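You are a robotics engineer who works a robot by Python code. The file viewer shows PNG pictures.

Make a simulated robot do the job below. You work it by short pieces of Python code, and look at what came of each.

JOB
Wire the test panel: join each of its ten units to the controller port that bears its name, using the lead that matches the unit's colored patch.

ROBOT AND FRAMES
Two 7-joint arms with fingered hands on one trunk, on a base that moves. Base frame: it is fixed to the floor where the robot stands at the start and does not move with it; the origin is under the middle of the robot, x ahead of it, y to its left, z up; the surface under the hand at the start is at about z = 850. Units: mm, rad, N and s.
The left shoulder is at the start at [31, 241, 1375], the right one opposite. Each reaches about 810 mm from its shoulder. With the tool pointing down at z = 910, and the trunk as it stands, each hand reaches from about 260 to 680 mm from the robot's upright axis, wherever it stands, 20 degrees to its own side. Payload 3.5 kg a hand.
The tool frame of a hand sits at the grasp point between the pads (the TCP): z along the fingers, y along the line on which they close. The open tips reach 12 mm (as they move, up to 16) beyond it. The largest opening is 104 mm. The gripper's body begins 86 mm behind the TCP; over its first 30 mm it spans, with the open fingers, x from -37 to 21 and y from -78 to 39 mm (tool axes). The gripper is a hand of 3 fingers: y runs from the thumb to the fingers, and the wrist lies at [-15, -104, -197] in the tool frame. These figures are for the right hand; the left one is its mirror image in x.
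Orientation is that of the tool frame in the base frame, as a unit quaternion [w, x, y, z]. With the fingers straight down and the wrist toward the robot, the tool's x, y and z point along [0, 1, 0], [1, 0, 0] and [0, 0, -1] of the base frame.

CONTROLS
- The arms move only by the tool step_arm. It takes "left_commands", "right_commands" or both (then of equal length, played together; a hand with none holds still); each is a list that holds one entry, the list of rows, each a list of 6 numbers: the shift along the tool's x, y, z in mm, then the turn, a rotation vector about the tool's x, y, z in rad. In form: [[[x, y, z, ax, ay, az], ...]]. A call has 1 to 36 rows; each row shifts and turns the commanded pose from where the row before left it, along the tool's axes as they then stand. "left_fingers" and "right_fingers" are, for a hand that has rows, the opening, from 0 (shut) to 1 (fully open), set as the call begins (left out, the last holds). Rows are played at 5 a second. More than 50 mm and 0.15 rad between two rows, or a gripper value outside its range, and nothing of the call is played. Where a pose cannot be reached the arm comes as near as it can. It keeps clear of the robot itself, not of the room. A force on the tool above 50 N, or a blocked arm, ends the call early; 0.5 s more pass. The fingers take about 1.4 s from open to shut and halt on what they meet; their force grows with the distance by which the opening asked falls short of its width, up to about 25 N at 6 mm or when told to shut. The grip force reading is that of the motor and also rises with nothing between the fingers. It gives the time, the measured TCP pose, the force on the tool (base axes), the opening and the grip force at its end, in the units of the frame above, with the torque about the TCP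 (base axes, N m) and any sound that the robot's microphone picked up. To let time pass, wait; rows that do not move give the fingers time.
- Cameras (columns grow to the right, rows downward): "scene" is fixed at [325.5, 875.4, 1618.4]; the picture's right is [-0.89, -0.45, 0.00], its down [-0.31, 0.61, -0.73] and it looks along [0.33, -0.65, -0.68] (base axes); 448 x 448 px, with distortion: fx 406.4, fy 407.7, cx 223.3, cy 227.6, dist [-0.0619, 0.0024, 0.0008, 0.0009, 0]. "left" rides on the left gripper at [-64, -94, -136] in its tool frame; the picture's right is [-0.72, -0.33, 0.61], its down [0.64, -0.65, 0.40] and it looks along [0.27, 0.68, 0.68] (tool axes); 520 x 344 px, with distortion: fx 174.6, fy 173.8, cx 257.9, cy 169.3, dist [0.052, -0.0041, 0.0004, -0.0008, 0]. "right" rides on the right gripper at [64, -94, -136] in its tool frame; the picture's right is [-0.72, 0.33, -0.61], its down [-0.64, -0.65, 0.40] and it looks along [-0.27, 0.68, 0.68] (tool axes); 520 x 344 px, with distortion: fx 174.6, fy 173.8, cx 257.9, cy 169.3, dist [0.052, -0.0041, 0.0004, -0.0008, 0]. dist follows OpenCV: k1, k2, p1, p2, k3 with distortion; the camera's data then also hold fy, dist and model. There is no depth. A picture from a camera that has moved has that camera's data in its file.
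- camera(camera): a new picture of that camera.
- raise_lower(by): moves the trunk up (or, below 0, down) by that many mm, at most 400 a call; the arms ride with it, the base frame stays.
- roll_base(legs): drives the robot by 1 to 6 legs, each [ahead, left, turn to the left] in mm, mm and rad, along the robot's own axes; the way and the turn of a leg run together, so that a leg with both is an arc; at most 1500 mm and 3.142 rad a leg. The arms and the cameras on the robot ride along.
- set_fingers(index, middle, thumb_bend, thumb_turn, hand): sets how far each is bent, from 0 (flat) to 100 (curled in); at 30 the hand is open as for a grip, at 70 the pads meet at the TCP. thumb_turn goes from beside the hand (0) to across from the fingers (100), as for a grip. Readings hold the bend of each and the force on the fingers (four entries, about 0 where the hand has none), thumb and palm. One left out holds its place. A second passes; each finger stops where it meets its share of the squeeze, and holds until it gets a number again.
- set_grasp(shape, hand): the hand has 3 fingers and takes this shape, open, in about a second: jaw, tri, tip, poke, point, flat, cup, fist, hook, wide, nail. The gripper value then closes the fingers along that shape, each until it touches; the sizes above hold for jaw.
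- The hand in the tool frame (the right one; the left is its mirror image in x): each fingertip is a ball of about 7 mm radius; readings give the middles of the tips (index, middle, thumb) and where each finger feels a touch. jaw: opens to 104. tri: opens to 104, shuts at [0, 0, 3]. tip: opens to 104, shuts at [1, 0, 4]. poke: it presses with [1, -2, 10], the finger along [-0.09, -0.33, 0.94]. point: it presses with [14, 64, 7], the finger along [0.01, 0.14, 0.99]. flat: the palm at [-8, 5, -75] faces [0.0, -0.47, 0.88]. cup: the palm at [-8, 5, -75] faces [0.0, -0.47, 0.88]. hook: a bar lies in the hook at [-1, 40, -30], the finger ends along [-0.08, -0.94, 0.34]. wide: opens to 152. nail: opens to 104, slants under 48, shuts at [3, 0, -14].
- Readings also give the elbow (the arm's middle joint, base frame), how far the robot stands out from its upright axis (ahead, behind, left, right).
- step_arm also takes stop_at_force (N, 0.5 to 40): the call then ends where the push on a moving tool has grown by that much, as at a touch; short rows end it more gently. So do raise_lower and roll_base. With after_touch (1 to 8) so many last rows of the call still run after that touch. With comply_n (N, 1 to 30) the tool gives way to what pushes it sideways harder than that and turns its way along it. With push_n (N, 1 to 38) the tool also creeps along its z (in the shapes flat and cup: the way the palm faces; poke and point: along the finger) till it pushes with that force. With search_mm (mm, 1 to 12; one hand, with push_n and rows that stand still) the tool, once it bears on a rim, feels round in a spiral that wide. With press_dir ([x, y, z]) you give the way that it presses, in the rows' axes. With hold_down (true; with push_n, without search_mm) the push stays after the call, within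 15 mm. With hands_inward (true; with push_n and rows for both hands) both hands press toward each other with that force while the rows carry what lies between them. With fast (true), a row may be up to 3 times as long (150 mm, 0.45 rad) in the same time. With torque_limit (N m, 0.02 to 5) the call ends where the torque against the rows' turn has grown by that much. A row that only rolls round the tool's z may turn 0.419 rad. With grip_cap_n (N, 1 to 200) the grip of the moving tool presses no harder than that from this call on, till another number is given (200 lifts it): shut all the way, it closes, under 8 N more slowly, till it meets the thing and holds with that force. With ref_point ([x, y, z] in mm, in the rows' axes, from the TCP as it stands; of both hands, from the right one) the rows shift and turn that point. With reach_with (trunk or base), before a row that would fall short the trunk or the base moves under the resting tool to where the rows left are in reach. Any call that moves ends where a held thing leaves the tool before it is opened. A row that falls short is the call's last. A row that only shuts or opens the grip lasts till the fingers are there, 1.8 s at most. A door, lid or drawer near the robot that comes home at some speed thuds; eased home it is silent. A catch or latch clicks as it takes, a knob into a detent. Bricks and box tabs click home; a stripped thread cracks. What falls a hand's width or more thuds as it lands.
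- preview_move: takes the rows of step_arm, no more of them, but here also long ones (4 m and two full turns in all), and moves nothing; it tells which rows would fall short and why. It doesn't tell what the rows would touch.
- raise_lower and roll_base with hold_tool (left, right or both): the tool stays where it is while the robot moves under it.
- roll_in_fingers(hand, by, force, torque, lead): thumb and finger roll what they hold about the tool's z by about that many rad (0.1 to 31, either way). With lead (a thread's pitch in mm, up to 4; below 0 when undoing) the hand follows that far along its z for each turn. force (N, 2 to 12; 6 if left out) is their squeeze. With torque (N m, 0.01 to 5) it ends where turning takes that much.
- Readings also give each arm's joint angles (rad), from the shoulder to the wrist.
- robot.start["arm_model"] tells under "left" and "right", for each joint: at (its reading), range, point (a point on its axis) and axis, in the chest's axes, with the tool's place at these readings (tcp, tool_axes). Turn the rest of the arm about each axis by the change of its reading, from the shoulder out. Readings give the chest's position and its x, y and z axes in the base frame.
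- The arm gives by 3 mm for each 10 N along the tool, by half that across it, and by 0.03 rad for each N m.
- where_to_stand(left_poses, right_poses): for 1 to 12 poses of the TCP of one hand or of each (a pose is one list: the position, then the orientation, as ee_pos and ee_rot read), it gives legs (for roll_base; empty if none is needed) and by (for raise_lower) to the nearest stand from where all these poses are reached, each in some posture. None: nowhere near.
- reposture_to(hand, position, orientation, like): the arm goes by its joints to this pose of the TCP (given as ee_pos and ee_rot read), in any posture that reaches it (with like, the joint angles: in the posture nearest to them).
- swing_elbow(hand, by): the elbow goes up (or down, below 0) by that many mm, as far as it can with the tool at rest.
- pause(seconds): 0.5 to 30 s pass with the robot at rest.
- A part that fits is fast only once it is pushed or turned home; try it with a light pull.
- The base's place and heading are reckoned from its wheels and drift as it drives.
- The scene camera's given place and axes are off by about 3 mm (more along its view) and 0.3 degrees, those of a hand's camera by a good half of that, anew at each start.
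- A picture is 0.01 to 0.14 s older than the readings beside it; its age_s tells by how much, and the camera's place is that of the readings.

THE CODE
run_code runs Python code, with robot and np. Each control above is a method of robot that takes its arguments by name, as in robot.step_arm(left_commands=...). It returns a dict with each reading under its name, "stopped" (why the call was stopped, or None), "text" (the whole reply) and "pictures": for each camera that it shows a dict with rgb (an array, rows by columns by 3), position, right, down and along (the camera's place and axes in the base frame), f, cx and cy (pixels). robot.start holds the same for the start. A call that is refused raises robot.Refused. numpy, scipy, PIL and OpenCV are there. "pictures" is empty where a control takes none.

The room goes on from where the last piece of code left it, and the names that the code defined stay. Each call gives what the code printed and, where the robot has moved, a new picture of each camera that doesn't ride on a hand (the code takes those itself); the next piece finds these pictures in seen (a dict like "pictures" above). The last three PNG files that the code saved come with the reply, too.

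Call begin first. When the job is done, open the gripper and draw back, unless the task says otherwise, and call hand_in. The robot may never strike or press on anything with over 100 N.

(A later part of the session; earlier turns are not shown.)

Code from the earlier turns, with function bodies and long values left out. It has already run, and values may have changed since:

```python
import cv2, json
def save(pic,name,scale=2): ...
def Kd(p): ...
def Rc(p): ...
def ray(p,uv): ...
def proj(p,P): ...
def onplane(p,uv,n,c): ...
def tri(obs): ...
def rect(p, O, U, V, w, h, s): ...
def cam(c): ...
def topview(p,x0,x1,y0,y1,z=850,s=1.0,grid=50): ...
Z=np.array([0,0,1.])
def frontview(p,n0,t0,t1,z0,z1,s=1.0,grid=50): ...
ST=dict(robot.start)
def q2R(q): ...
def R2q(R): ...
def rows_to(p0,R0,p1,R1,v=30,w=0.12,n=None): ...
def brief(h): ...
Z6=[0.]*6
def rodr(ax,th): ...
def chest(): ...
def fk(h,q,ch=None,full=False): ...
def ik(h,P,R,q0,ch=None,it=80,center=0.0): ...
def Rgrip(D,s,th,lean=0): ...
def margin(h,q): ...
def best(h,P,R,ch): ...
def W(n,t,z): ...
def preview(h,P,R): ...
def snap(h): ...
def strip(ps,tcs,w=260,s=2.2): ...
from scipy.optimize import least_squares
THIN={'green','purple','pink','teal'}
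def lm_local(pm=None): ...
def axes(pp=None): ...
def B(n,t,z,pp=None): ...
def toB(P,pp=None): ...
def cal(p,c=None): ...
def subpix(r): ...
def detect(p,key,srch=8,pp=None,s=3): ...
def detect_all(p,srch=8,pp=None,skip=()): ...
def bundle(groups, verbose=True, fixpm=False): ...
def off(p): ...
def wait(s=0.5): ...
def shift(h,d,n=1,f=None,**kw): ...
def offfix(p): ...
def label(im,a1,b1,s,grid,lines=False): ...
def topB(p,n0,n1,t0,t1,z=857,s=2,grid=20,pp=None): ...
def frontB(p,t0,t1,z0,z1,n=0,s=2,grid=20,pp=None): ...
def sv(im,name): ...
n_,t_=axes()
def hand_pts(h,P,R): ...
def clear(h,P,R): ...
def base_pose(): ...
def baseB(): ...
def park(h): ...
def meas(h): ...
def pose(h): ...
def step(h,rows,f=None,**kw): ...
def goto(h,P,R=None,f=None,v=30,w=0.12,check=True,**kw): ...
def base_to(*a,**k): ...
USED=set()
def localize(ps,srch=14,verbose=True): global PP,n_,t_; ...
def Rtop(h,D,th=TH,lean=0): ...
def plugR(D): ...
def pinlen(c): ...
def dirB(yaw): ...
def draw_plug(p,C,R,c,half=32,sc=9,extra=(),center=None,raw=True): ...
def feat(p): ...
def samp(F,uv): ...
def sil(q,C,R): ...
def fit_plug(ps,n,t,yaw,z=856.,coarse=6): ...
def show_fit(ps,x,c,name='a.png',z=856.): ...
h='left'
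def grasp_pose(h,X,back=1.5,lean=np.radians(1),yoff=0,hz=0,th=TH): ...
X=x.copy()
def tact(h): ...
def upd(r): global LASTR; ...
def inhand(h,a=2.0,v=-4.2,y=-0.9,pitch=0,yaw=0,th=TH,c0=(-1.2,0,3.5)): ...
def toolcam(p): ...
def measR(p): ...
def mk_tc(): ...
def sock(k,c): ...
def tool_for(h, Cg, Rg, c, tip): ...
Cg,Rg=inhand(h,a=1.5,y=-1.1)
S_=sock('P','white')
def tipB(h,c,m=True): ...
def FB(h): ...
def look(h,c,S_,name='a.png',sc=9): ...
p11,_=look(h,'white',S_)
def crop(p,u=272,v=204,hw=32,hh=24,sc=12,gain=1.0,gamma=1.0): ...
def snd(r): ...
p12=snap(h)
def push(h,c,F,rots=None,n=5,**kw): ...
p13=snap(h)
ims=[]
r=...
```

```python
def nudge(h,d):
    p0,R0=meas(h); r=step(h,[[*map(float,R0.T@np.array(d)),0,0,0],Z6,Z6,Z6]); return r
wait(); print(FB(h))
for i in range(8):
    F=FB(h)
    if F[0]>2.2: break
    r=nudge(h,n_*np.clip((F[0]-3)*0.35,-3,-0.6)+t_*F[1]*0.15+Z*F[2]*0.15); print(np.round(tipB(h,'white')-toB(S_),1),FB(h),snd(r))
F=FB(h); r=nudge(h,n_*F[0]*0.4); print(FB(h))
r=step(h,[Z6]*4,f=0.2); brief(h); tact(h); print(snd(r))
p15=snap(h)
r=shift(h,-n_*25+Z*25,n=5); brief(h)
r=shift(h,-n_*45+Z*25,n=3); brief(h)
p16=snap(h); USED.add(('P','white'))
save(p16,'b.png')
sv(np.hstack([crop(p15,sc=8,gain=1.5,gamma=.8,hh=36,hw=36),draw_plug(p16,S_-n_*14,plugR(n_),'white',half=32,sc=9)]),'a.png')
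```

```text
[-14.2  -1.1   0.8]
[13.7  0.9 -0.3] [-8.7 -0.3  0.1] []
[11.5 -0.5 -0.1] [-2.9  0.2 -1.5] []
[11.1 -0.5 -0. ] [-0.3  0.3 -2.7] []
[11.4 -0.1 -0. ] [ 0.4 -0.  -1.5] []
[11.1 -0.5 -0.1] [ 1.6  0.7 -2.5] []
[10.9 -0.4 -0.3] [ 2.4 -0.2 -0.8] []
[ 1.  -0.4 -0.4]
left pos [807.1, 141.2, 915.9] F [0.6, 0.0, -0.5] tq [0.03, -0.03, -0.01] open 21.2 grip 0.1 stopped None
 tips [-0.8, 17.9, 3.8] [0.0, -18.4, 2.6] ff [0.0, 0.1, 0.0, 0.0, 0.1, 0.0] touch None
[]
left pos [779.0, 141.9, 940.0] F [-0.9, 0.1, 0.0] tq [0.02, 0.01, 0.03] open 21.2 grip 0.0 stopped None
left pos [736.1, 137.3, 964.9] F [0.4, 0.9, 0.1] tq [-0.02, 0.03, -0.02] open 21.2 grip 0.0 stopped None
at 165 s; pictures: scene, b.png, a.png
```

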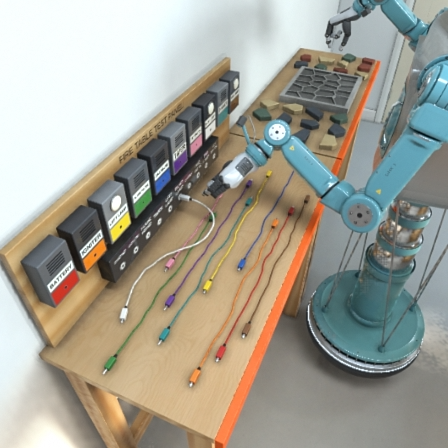

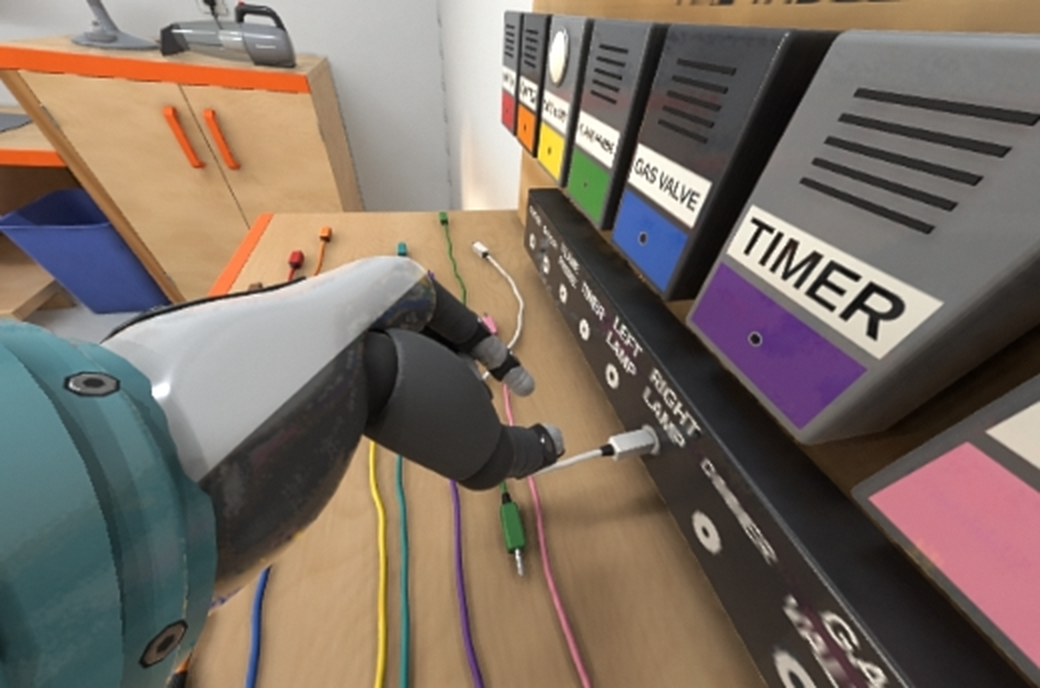

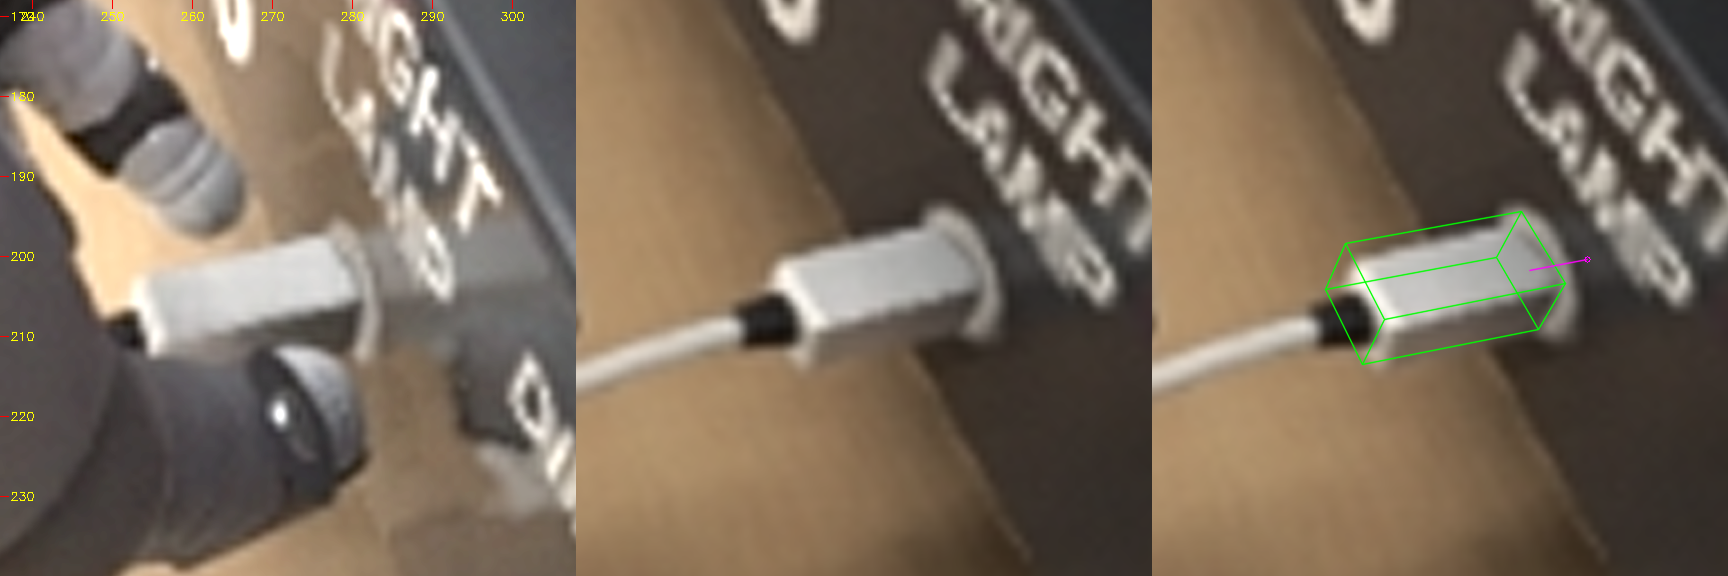

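```python
PP0=np.array([821.8,168.2,0.0493])
goto(h,B(-200,-200,1080),Rgrip(t_,1,0))
q1=snap(h); sc_=snap('scene')
sv(np.vstack([topB(sc_,-350,20,-480,520,z=853,s=1.5,grid=50,pp=PP0),topB(q1,-350,20,-480,520,z=853,s=1.5,grid=50)]),'a.png'); save(sc_,'b.png',3)
```

```text
at 169 s; pictures: scene, a.png, b.png
```

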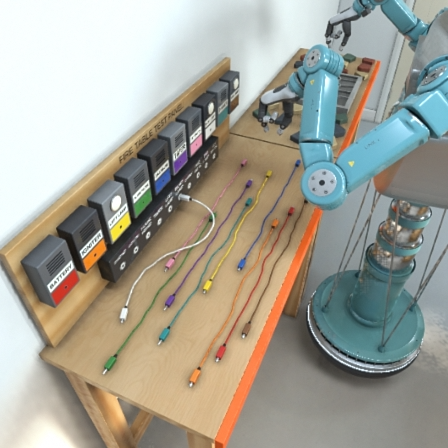

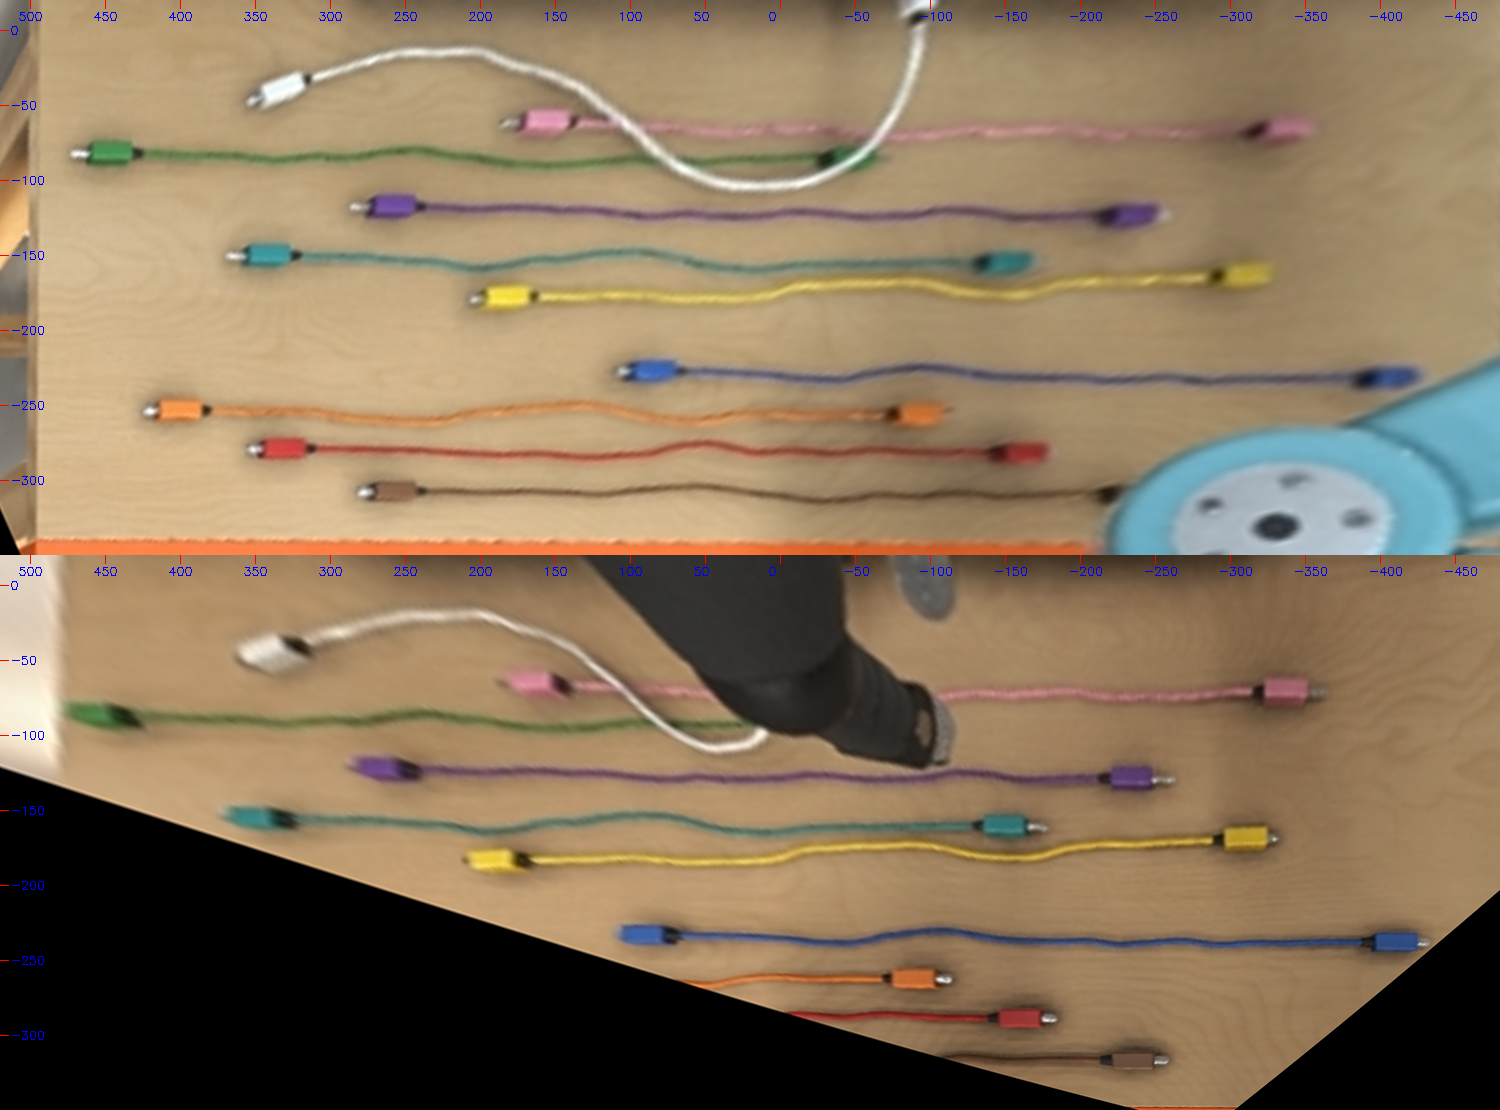

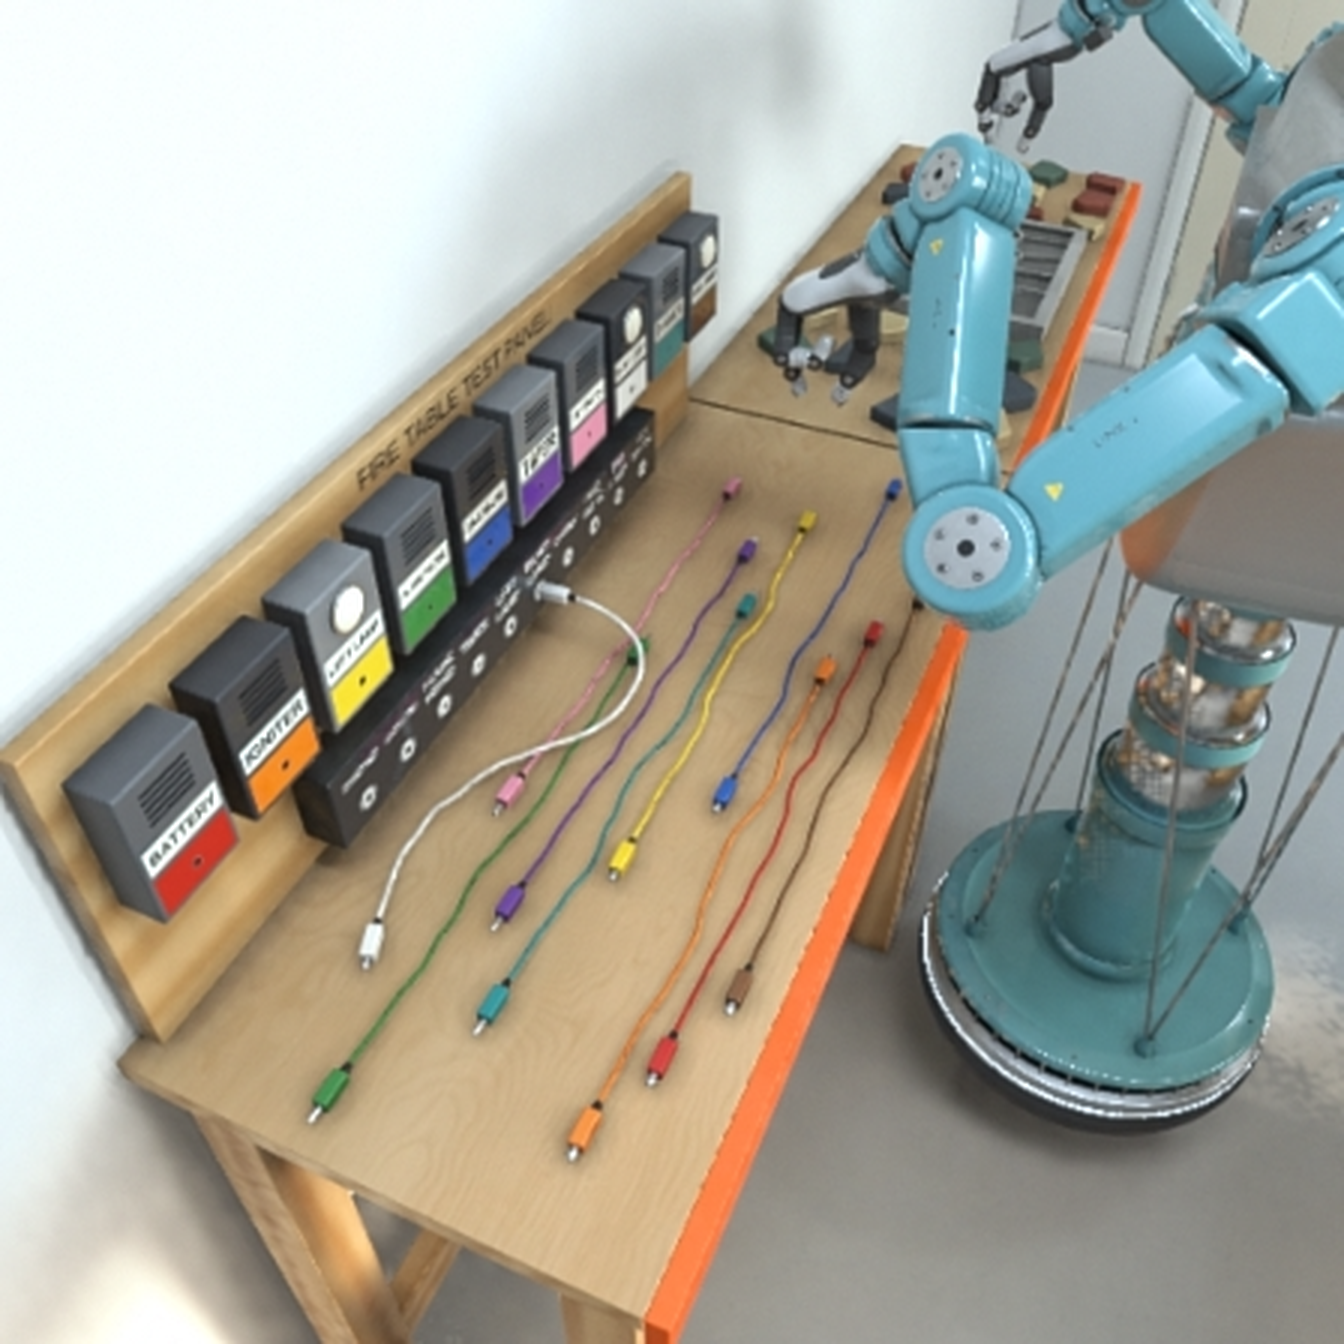

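```python
def view_plug(h,c,guess,back=55,side=33,z=905,coarse=6,loc=True,via=None):
    global X,PV_
    D=dirB(guess[2]); R=Rtop(h,D); P=B(guess[0],guess[1],z)-D*back-R[:,1]*side
    if via is not None: goto(h,P+via,R,f=0.17)
    goto(h,P,R,f=0.17); PV_=snap(h)
    if loc: localize([PV_])
    X,s=fit_plug([PV_],*guess,coarse=coarse); print(c,'plug',np.round(X,3),'score',round(s,3))
    return draw_plug(PV_,B(X[0],X[1],856),plugR(dirB(X[2])),c,half=40,sc=5,raw=False)
YC={'left':1.0,'right':0.4}
def descend(h,c,yoff=0,dyaw=0,back=1.5,lean=0,f=0.17,hover=17):
    P,R=grasp_pose(h,X+[0,0,dyaw],back=back,lean=lean,yoff=yoff+YC[h],hz=1)
    goto(h,P+Z*hover,R,f=f,v=15)
    r=shift(h,-Z*(hover+5),n=int((hover+5)/1.7),stop_at_force=2.5)
    print('down at',np.round(toB(meas(h)[0]),1),'aim',np.round(toB(P),1),bool(r['stopped'])); tact(h)
    p=snap(h); return crop(p,u=272 if h=='left' else 244,hw=40,hh=40,sc=5)
def close(h,lift=14):
    global PC_
    step(h,[Z6]*4,f=0,grip_cap_n=12); step(h,[Z6]*3,f=0,grip_cap_n=200); print('open',ST[h+'_opening']); tact(h); PC_=snap(h)
    shift(h,Z*lift,n=3); p=snap(h); tact(h); print('open',ST[h+'_opening'],'F',FB(h))
    return crop(p,u=272 if h=='left' else 244,hw=40,hh=40,sc=5)
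TC={'left':(np.array([-63.75,-93.8,-135.6]),np.array([[-0.719,-0.327,0.614],[0.641,-0.653,0.403],[0.269,0.683,0.679]])),
    'right':(np.array([63.75,-93.8,-135.6]),np.array([[-0.719,0.327,-0.614],[-0.641,-0.653,0.403],[-0.269,0.683,0.679]]))}
base_to(-500)
im1=view_plug(h,'pink',(-72,-336,-np.pi/2),via=Z*60)
sv(im1,'a.png'); print(ST['left_joint angles'])
```

```text
base [-6.18179e+02 -4.97461e+02 -2.00000e-03] None
PP [8.238696e+02 1.717987e+02 4.810000e-02] change [ 1.4839 -0.4146 -0.0022] n det [4] cost 0.6
pink plug [ -71.923 -330.796   -1.533] score 0.305
[0.291, 0.583, -0.215, 1.569, 1.23, -0.876, 0.253]
at 173 s; pictures: scene, a.png
```

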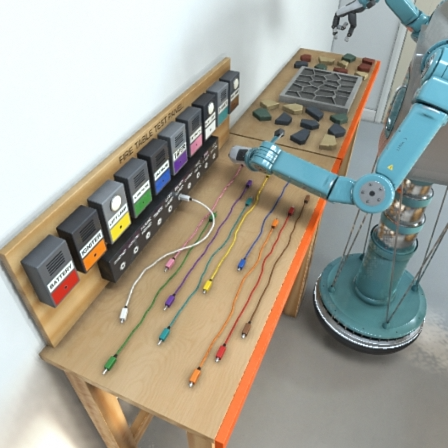

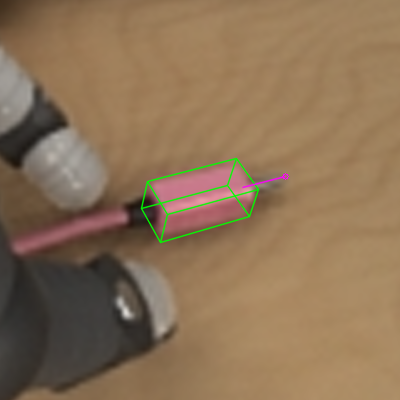

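```python
c='pink'
im1=descend(h,c); im2=close(h)
Cg,Rg=inhand(h,a=1.5)
sv(np.hstack([im1,im2,draw_plug(toolcam(PC_),Cg,Rg,c,half=25,sc=8)]),'a.png')
```

```text
down at [ -71.1 -324.1  861.8] aim [ -71.1 -326.6  861.4] True
 tips [0.3, 14.7, 4.2] [-0.3, -16.9, 2.5] ff [0.1, 0.0, 0.0, 0.0, 0.7, 0.0] touch [None, None, [6.0, -16.8, 10.9]]
open 10.8
 tips [-1.2, 9.3, 3.9] [-1.1, -11.5, 2.2] ff [9.6, 0.1, 0.0, 0.0, 9.5, 0.0] touch [[-0.9, 5.8, 2.8], None, [-2.1, -5.9, 2.4]]
 tips [-1.2, 9.3, 3.9] [-0.2, -12.3, 3.0] ff [9.6, 0.1, 0.0, 0.1, 9.6, 0.0] touch [[-1.2, 4.7, 3.5], None, [-0.7, -7.2, 3.2]]
open 9.3 F [ 0.6  0.5 -0.3]
at 180 s; pictures: scene, a.png
```

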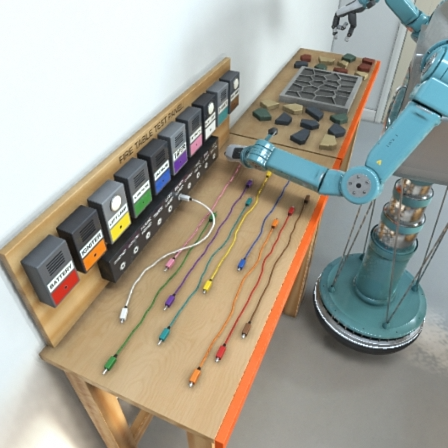

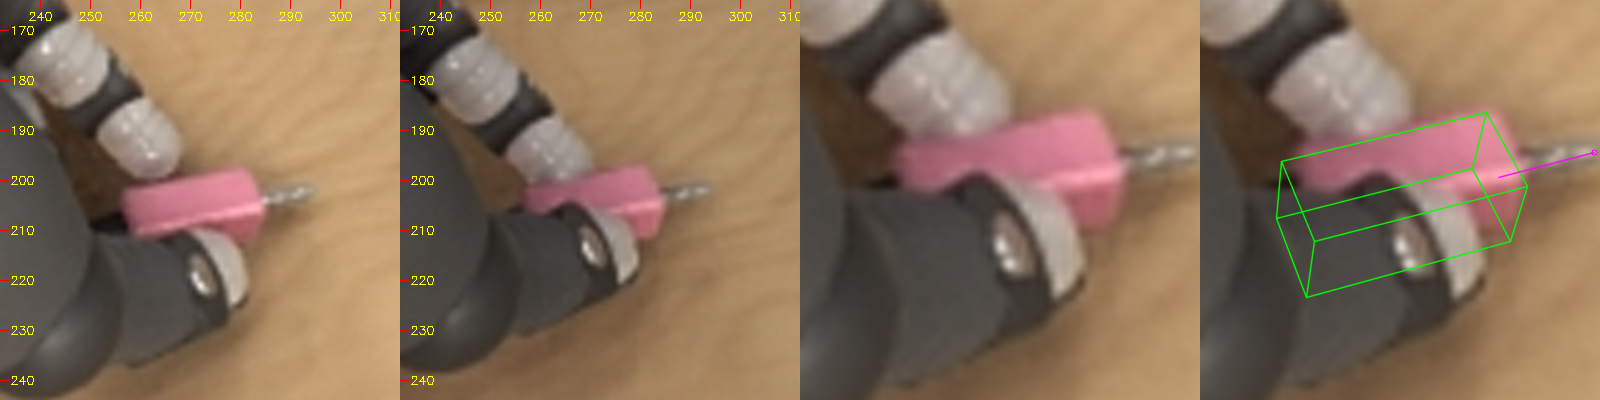

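```python
BOX=np.array([[x,y,z] for x in(-13.6,13.6) for y in(-5.55,5.55) for z in(-5.55,5.55)])
THUMB=np.array([(200,205),(261,205),(265,202.5),(271,203.5),(278,208),(281,214),(282.5,224),(282,260),(200,260)],np.float32)
def thumb_poly(h):
    if h=='left': return THUMB
    q=THUMB.copy(); q[:,0]=515.8-q[:,0]+TOFF[0]; q[:,1]+=TOFF[1]; return q
TOFF=[0,0]
def edges_inhand(q,h,c,C,R):
    L,Nn=sil(q,C,R); uv=proj(q,C+L@R.T); poly=thumb_poly(h)
    ok=np.array([cv2.pointPolygonTest(poly,(float(u),float(v)),True)<-1.0 for u,v in uv])
    # pin
    r=1.75 if c in THIN else 2.75; pl=pinlen(c); d=R[:,0]; e=C+d*(14+pl-r); v=e-q['position']; v/=np.linalg.norm(v); s=np.cross(d,v); s/=np.linalg.norm(s); f=np.cross(v,s)
    pts=[];nn=[]
    for x in np.arange(14+4.5,14+pl-r,1.0):
        for sg in(1,-1): pts.append(C+d*x+s*sg*r); nn.append(s*sg)
    for an in np.radians([-60,-40,-20,0,20,40,60]): m=f*np.cos(an)+s*np.sin(an); pts.append(e+m*r); nn.append(m)
    pts=np.array(pts);nn=np.array(nn); u2=proj(q,pts); n2=proj(q,pts+nn*.1)-u2; n2/=np.linalg.norm(n2,axis=1)[:,None]
    # drop box edge samples that lie on the pin
    a0=proj(q,C+d*14);a1=proj(q,C+d*(14+pl)); w=(a1-a0)/np.linalg.norm(a1-a0); dd=uv-a0
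    ok&=~((dd@w>0)&(np.abs(dd@np.array([w[1],-w[0]]))<r+0.5))
    return np.vstack([L[ok],(pts-C)@R]),np.vstack([Nn[ok],n2])
def gmag(F,uv,Nn): return np.linalg.norm(samp(F,uv-0.7*Nn)-samp(F,uv+0.7*Nn),axis=-1)
def feat2(p):
    I=np.sqrt(p['rgb'].astype(np.float32)/255); return np.dstack([I.mean(2),2*(I[...,0]-I[...,1]),2*(I[...,2]-I[...,1])])
def touch_y(h,n=4):
    ys=[]
    for i in range(n):
        r=wait(); t=r.get(h+'_touch')
        if t and t[0] and t[2]: ys.append((np.array(t[0])+np.array(t[2]))/2)
    return np.mean(ys,0)
def fit_inhand(ps,h,c,x0=None,ty=None,sv_=0.8,sp=0.04):
    global Cg,Rg,GX
    qs=[cal(toolcam(p)) for p in ps]; Fs=[feat2(p) for p in ps]
    pri=np.array([2.0,-4.2,-0.9 if ty is None else ty[1],0,0]) if x0 is None else np.array(x0); sg=np.array([5,sv_,0.4,sp,0.07]); x=pri.copy()
    def sc(x):
        C,R=inhand(h,*x); s=0
        for q,F in zip(qs,Fs):
            L,Nn=edges_inhand(q,h,c,C,R); s+=np.sqrt(gmag(F,proj(q,C+L@R.T),Nn)).mean()
        return s
    x=max([pri+[a,v,0,0,w] for a in np.arange(-5,5.1,1) for v in(-1.2,0,1.2) for w in(-.1,-.05,0,.05,.1)],key=sc)
    for it,sr in enumerate((1.6,1.2,1.0)):
        C,R=inhand(h,*x); dat=[]
        for q,F in zip(qs,Fs):
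            L,Nn=edges_inhand(q,h,c,C,R); uv=proj(q,C+L@R.T); o=np.arange(-sr,sr+.01,.1)
            g=gmag(F,uv[:,None]+o[None,:,None]*Nn[:,None],Nn[:,None]); k=g.argmax(1); ok=(k>0)&(k<len(o)-1)&(g.max(1)>0.04)
            dat.append((q,L[ok],Nn[ok],uv[ok]+o[k[ok]][:,None]*Nn[ok]))
        def res(x):
            C,R=inhand(h,*x); return np.r_[np.concatenate([((proj(q,C+L@R.T)-u)*Nn).sum(1) for q,L,Nn,u in dat])/0.5/np.sqrt(len(ps)),(x-pri)/sg]
        x=least_squares(res,x,loss='soft_l1').x
    GX=x; Cg,Rg=inhand(h,*x); print('inhand a,v,y',np.round(x[:3],1),'pitch,yaw deg',np.round(np.degrees(x[3:]),1),'pts',[len(d[1]) for d in dat])
    return x
def show_inhand(p,h,c,sc=8): return draw_plug(toolcam(p),Cg,Rg,c,half=24,sc=sc,center=Cg+Rg[:,0]*6)
S_=sock('P',c)
shift(h,Z*35-n_*10,n=2)
goto(h,B(-90,-285,930),Rtop(h,dirB(-0.8)))
goto(h,B(-72,-252,917),Rtop(h,n_)); ty=touch_y(h); p9=snap(h); localize([p9]); print(ty,ST['left_joint angles'])
fit_inhand([PC_],h,c,ty=ty); fit_inhand([p9],h,c,ty=ty)
sv(show_inhand(p9,h,c,12),'a.png')
```

```text
PP [8.224466e+02 1.735347e+02 5.080000e-02] change [-1.423   1.736   0.0027] n det [7] cost 2.6
[-1.0625 -0.85    3.1625] [0.321, 0.086, -0.415, 1.695, -0.731, -1.501, 2.169]
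inhand a,v,y [ 2.9 -2.3 -0.3] pitch,yaw deg [-3.7  0.9] pts [47]
inhand a,v,y [ 3.1 -2.9 -0.2] pitch,yaw deg [-0.5 -0.5] pts [48]
at 187 s; pictures: scene, a.png
```

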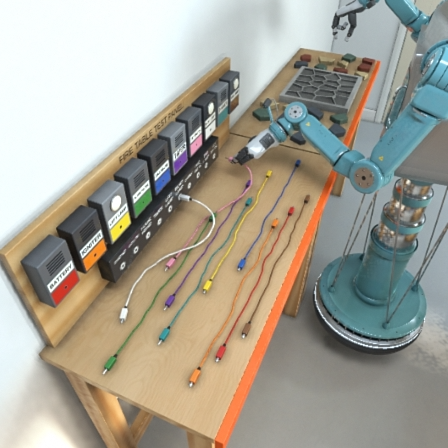

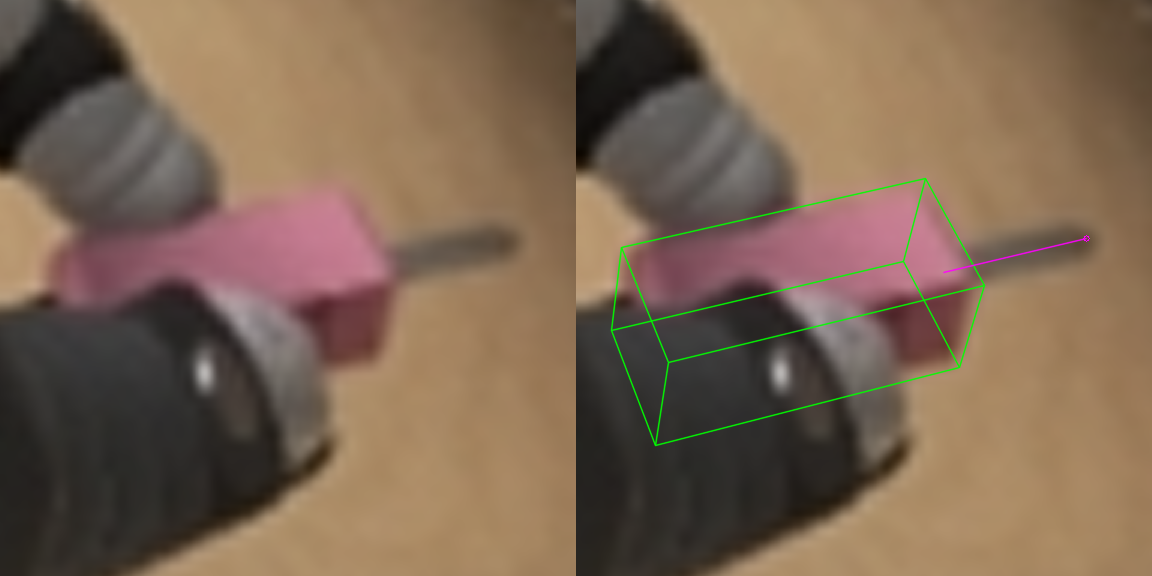

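```python
def vis_err(h,c,key,p=None):
    p=p or snap(h); d=detect(p,key,6)
    Pm,Rm=pose(h); Sk=Rm.T@(sock(*key)-Pm); q=cal(toolcam(p))
    if d is None: print('socket not detected'); St=Sk
    else:
        v=ray(q,d[0]); St=q['position']+v*((Sk-q['position'])@v)
    e=Rm@(St-(Cg+Rg[:,0]*(14+pinlen(c)))); return np.array([e@n_,e@t_,e[2]]),p,St
def align(h,c,key,stand=9,tol=0.45,nmax=3,bias=(0,0)):
    global S_
    S_=sock(*key); P,R=tool_for(h,Cg,Rg,c,S_-n_*stand); goto(h,P,R,v=12)
    for i in range(nmax+1):
        wait(); e,p,St=vis_err(h,c,key); print(' err',np.round(e,2))
        e=e+[0,*bias]
        if np.hypot(e[1],e[2])<tol or i==nmax: break
        shift(h,(t_*e[1]+Z*e[2])*0.9)
    return e,p,St
def cropH(p,h,sc=10,hw=26,hh=19,gain=1.3,gamma=0.85,du=0): return crop(p,u=(276+du) if h=='left' else (240-du),v=204,hw=hw,hh=hh,sc=sc,gain=gain,gamma=gamma)
def advance(h,c,dist,F=4):
    r=shift(h,n_*dist,n=int(dist/1.0),stop_at_force=F); wait()
    print('advance: tip',np.round(tipB(h,c)-toB(S_),1),'F',FB(h),'ff',ST[h+'_finger forces'][0],bool(r['stopped']),snd(r)); return snap(h)
key=('P',c)
e,pa,St=align(h,c,key)
pb=advance(h,c,e[0]+pinlen(c)-1)
sv(np.hstack([cropH(pa,h,du=4),cropH(pb,h,du=4)]),'a.png'); tact(h)
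```

```text
err [ 7.74  0.   -0.07]
advance: tip [ 5.2 -1.7 -0.4] F [-1.2  0.7  0.3] ff 11.6 True []
 tips [-1.2, 10.2, 4.9] [-1.6, -11.0, 2.1] ff [11.6, 0.0, 0.1, 0.1, 11.2, 0.0] touch [[-1.0, 6.3, 2.3], None, [-0.6, -5.1, 2.6]]
at 193 s; pictures: scene, a.png
```

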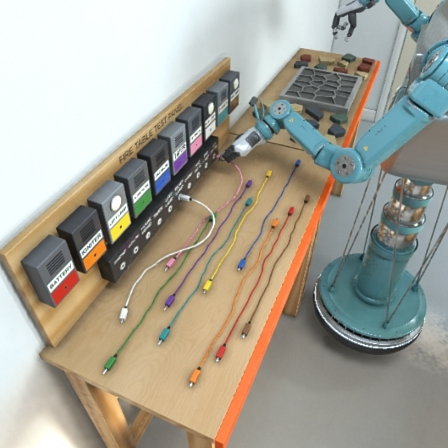

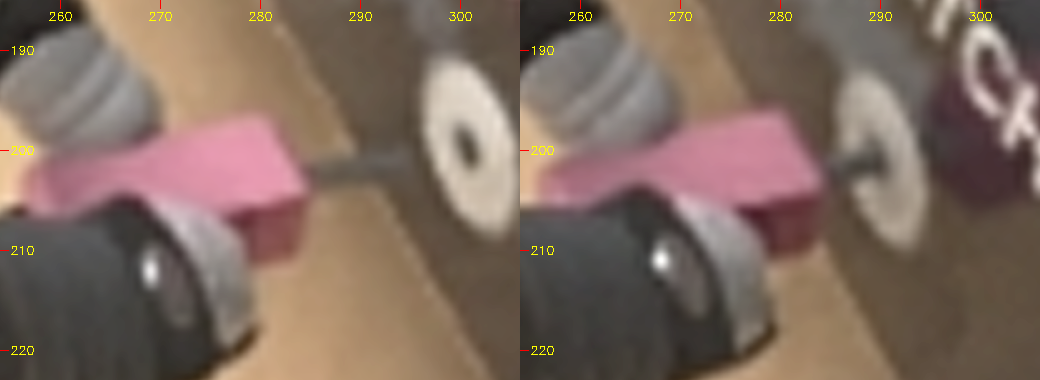

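```python
def seat(h,c,Fs=(8,13,18,21)):
    for F in Fs:
        r=push(h,c,F,n=6)
        if any('snap' in s or 'click' in s for s in snd(r)): return True
    return False
ok=seat(h,c,(8,13,18)); print(ok); tact(h)
pc=snap(h); sv(cropH(pc,h),'a.png')
```

```text
push 8 [ 8.6 -0.6 -1.4] [-3.7  0.5  0.4] 22.5 [] None
push 13 [11.2  0.1  0.9] [-9.7  0.5  1.5] 22.9 [] None
push 18 [15.7 -0.4  0.1] [-12.   -0.3   2.4] 24.3 ['heard: snap'] None
True
 tips [-1.1, 10.0, 2.9] [-0.2, -9.9, 1.7] ff [24.3, 0.0, 0.0, 0.1, 25.2, 0.0] touch [[-0.4, 5.8, 3.5], None, [-0.3, -5.9, 1.8]]
at 197 s; pictures: scene, a.png
```

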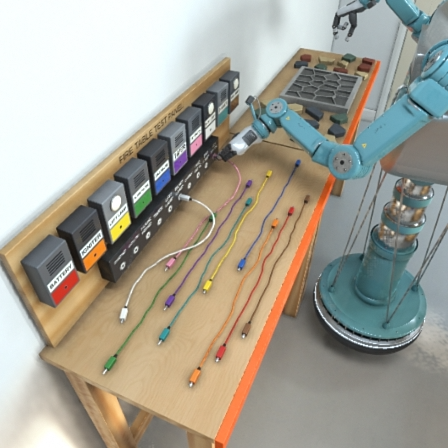

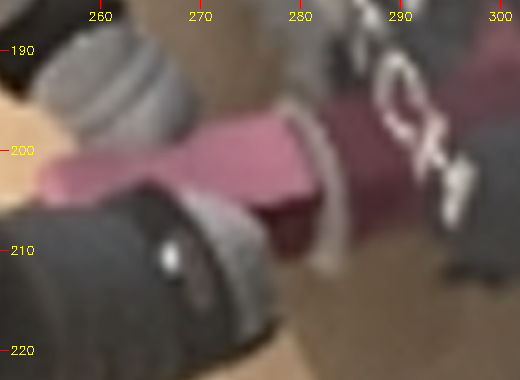

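```python
def release(h,c,key,pull=2.0,out=((25,25),(45,25))):
    wait(); d0=None
    for i in range(10):
        F=FB(h)
        if F[0]>pull: break
        r=nudge(h,n_*np.clip((F[0]-pull-0.8)*0.38,-3,-0.6)+t_*F[1]*0.15+Z*F[2]*0.15)
        if snd(r): print(snd(r))
    print('pull',FB(h),'tip',np.round(tipB(h,c)-toB(S_),1))
    F=FB(h); nudge(h,n_*(F[0]*0.4+0.3))
    r=step(h,[Z6]*4,f=0.2); p=snap(h)
    for a,b in out:
        r=shift(h,-n_*a+Z*b,n=int(np.hypot(a,b)/6),stop_at_force=4)
        if r['stopped']: print('RETREAT STOPPED',FB(h)); break
        if snd(r): print(snd(r))
    USED.add(key); p2=snap(h)
    return np.hstack([crop(p,u=272 if h=='left' else 244,sc=6,gain=1.3,gamma=.85,hh=30,hw=30),draw_plug(p2,S_-n_*14,plugR(n_),c,half=30,sc=6,raw=False)])
def overview(name='b.png',s=1.2):
    p=snap('scene'); im=topB(p,-350,20,-480,520,z=853,s=s,grid=50,pp=PP0); sv(im,name); return p
im=release(h,c,key); sv(im,'a.png')
goto(h,B(-200,-330,1080),Rgrip(t_,1,0)); q1=snap(h)
overview()
```

```text
pull [ 4.  -1.3 -0.2] tip [13.  -0.1 -0.9]
at 214 s; pictures: scene, a.png, b.png
```

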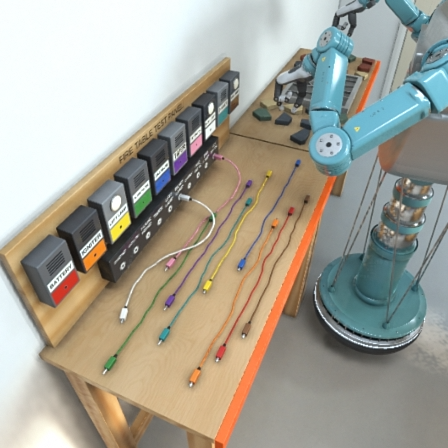

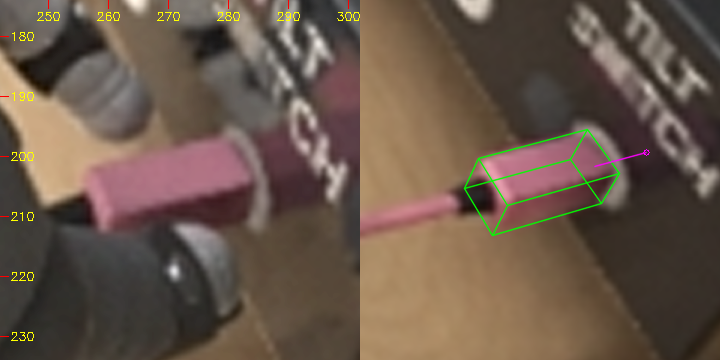

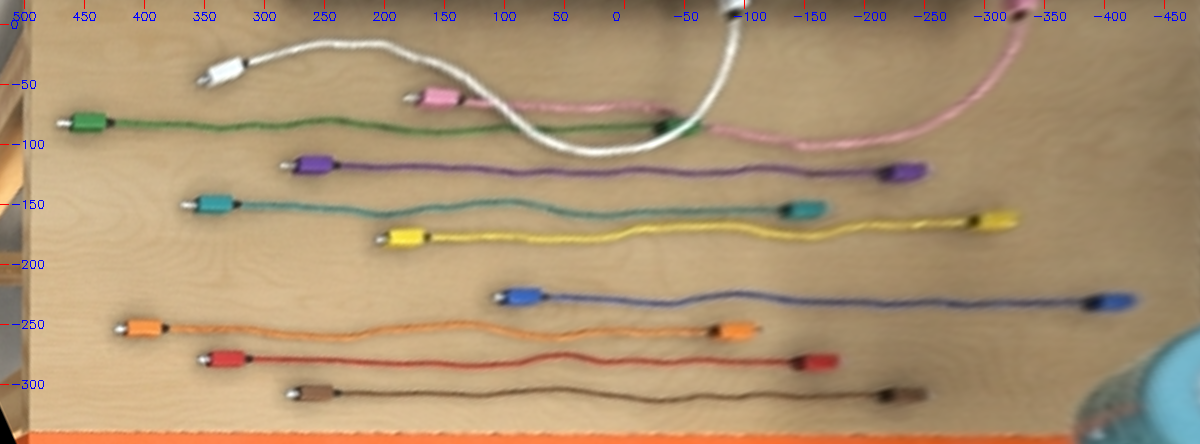

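```python
base_to(-400)
c='teal'
im1=view_plug(h,c,(-160,-147,-np.pi/2),via=Z*70,back=60,side=20)
x2,s=fit_plug([PV_],*X); 
sv(np.hstack([im1,topB(PV_,-210,-110,-200,-100,z=852.3,s=4,grid=10)]),'a.png'); print(ST['left_joint angles'],toB(ST['left_elbow']))
```

```text
base [-6.16351e+02 -4.07542e+02 -1.00000e-03] None
PP [8.243158e+02 1.714097e+02 4.890000e-02] change [ 1.8692e+00 -2.1250e+00 -2.0000e-03] n det [11] cost 3.4
teal plug [-160.62  -147.997   -1.534] score 0.578
[-0.01, 0.873, -0.068, 1.635, 1.651, -0.791, 0.002] [-561.83950822   68.51797005 1078.6       ]
at 219 s; pictures: scene, a.png
```

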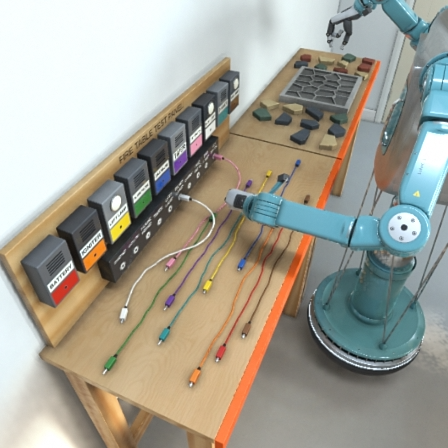

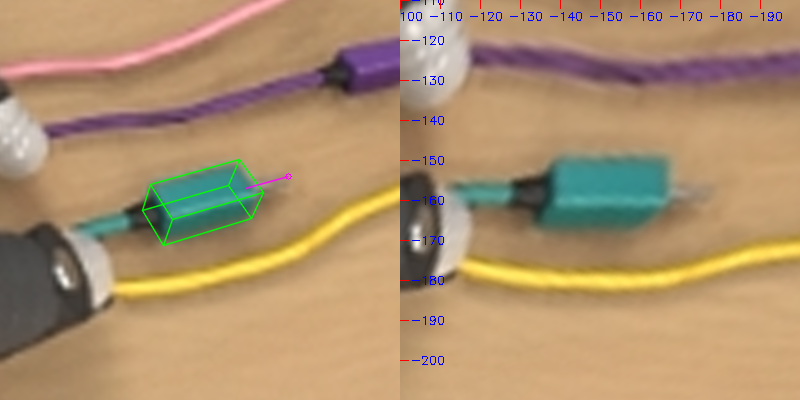

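```python
im1=descend(h,c,yoff=1.0,dyaw=-0.03,f=0.15); sv(im1,'a.png')
```

```text
down at [-158.8 -142.9  861.2] aim [-158.6 -143.9  861.4] True
 tips [0.4, 14.2, 4.3] [0.2, -16.4, 2.9] ff [0.1, 0.0, 0.1, 0.0, 0.4, 0.0] touch [None, None, [6.8, -16.7, 10.6]]
at 223 s; pictures: scene, a.png
```

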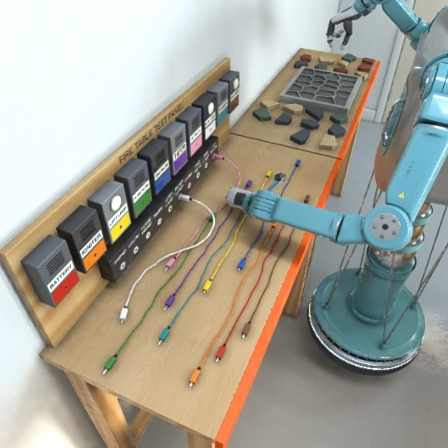

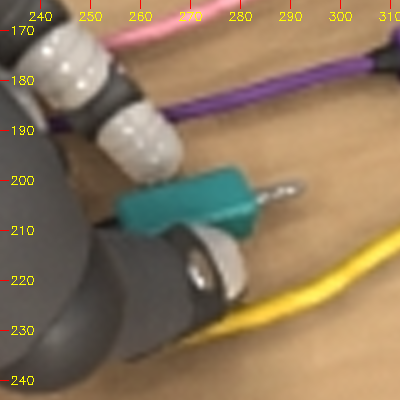

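```python
def prep(h,c,key,stand=48):
    global S_,p9
    S_=sock(*key); L=toB(S_)
    goto(h,B(-stand-27,L[1],L[2]+7),Rtop(h,n_)); ty=touch_y(h); p9=snap(h); localize([p9]); print('touch',np.round(ty,1),ST[h+'_joint angles'])
    fit_inhand([p9],h,c,ty=ty); S_=sock(*key)
    return show_inhand(p9,h,c,8)
im2=close(h)
assert 7<ST[h+'_opening']<12
shift(h,Z*50,n=3)
goto(h,B(-120,-125,935),Rtop(h,dirB(-0.8)))
key=('P',c); im3=prep(h,c,key)
e,pa,St=align(h,c,key)
pb=advance(h,c,e[0]+pinlen(c)-1)
sv(np.hstack([im3[:380],cropH(pa,h,du=4),cropH(pb,h,du=4)]),'a.png')
```

```text
open 9.9
 tips [-0.9, 10.6, 4.2] [0.1, -10.6, 1.2] ff [10.1, 0.0, 0.0, 0.0, 9.9, 0.0] touch [[-1.4, 6.2, 2.8], None, [0.4, -5.9, 2.6]]
 tips [-1.1, 11.6, 4.3] [0.0, -10.4, 3.3] ff [10.3, 0.1, 0.0, 0.1, 10.2, 0.0] touch [[-0.6, 6.0, 4.6], None, [-0.1, -6.4, 3.9]]
open 8.8 F [-0.5 -0.9 -0.7]
PP [8.229826e+02 1.729251e+02 5.090000e-02] change [-1.3332  1.5153  0.0021] n det [9] cost 3.4
touch [-1.   0.2  3. ] [0.26, 0.133, -0.22, 1.738, -0.658, -1.36, 2.053]
inhand a,v,y [ 1.6 -3.5  0.6] pitch,yaw deg [-0.2  1.4] pts [47]
 err [ 8.87  0.47 -0.05]
 err [ 9.28 -0.46  0.14]
 err [ 9.26 -0.43  0.09]
advance: tip [3.9 1.7 0.3] F [-1.3 -0.2  0.1] ff 11.0 True []
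at 242 s; pictures: scene, a.png
```

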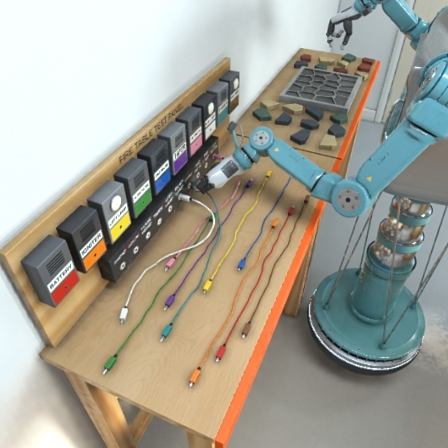

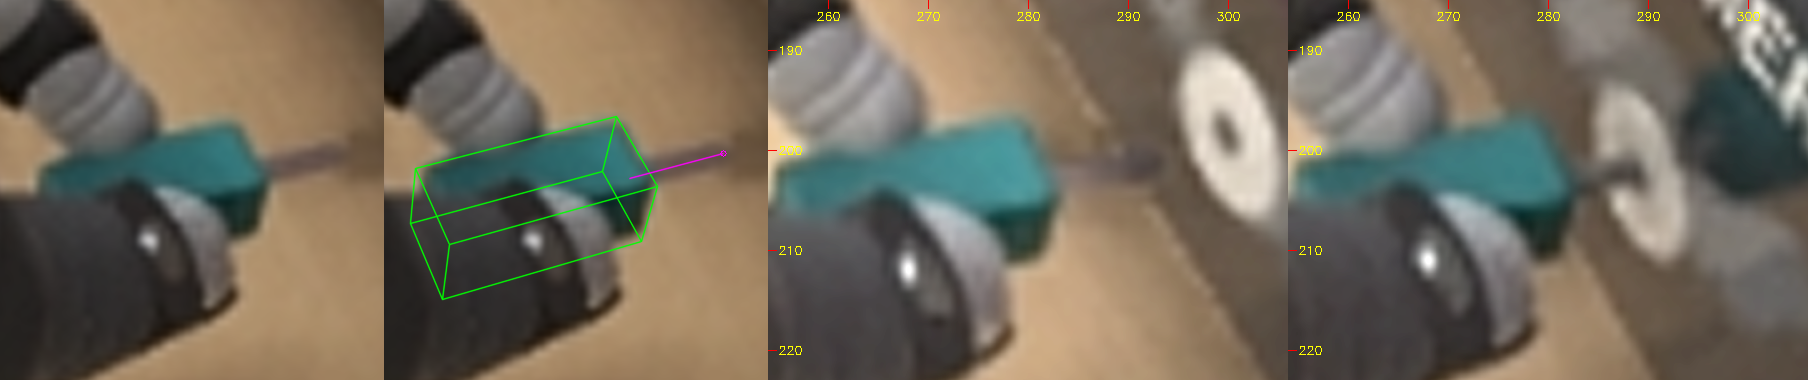

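```python
ok=seat(h,c,(8,13,18,20)); print(ok)
if ok:
    push(h,c,15,n=4)
    im=release(h,c,key); sv(im,'a.png')
    goto(h,B(-220,-250,1060),Rgrip(t_,1,0)); overview()
else: sv(cropH(snap(h),h),'a.png')
```

```text
push 8 [ 6.1  1.4 -0.2] [-4.6 -0.1  0.4] 23.8 [] None
push 13 [8.7 1.7 0.3] [-9.4 -0.6  1.3] 23.8 [] None
push 18 [9.5 1.2 0.8] [-15.2  -1.1   1.5] 22.9 [] None
push 20 [13.3  0.1  0.7] [-17.2  -2.2   1.5] 22.5 [] None
False
at 248 s; pictures: scene, a.png
```

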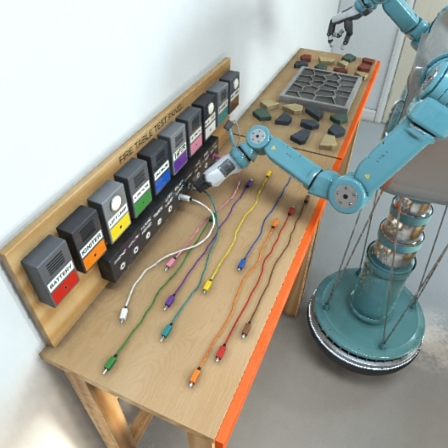

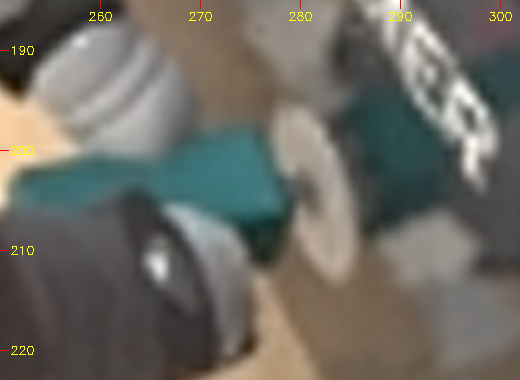

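```python
tact(h)
nudge(h,-t_*0.7+Z*0.4); print(FB(h))
r=push(h,c,21,n=10); tact(h)
sv(cropH(snap(h),h),'a.png')
```

```text
tips [-0.3, 9.9, 3.3] [2.3, -10.5, 2.1] ff [22.5, 0.0, 0.0, 0.0, 27.0, 0.0] touch [[-0.6, 5.4, 2.9], None, [2.5, -5.7, 2.1]]
[-15.6  -2.4   1.8]
push 21 [17.2  0.4  2.3] [-18.2  -2.7   2.8] 22.3 [] None
 tips [-0.3, 9.9, 3.3] [5.8, -10.1, 1.9] ff [22.3, 0.0, 0.0, 0.0, 26.0, 0.0] touch [[0.4, 6.9, 3.7], None, [5.1, -5.7, 1.3]]
at 251 s; pictures: scene, a.png
```

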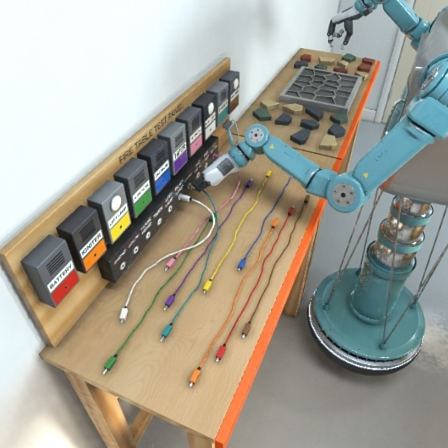

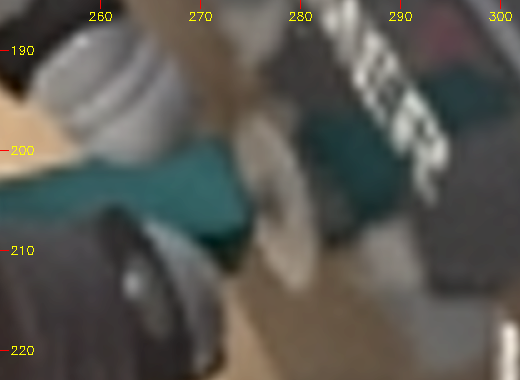

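```python
def unload(h,tol=1.2):
    wait()
    for i in range(8):
        F=FB(h)
        if abs(F[0])<tol: break
        r=nudge(h,n_*np.clip(F[0]*0.38,-3,3)+t_*F[1]*0.15+Z*F[2]*0.15)
        if snd(r): print(snd(r))
    print('unloaded',FB(h))
unload(h); tact(h)
step(h,[Z6]*4,f=0.2); p=snap(h); tact(h)
shift(h,-n_*6,n=2); p2=snap(h)
sv(np.hstack([cropH(p,h),cropH(p2,h)]),'a.png')
```

```text
unloaded [ 0.8  0.3 -0.7]
 tips [-0.3, 9.9, 3.3] [5.0, -9.8, 2.3] ff [22.3, 0.1, 0.0, 0.0, 21.9, 0.1] touch [[-0.4, 6.1, 4.3], None, [4.6, -5.1, 1.5]]
 tips [0.4, 18.1, 4.1] [0.7, -18.9, 2.3] ff [0.0, 0.1, 0.0, 0.0, 0.1, 0.1] touch None
at 259 s; pictures: scene, a.png
```

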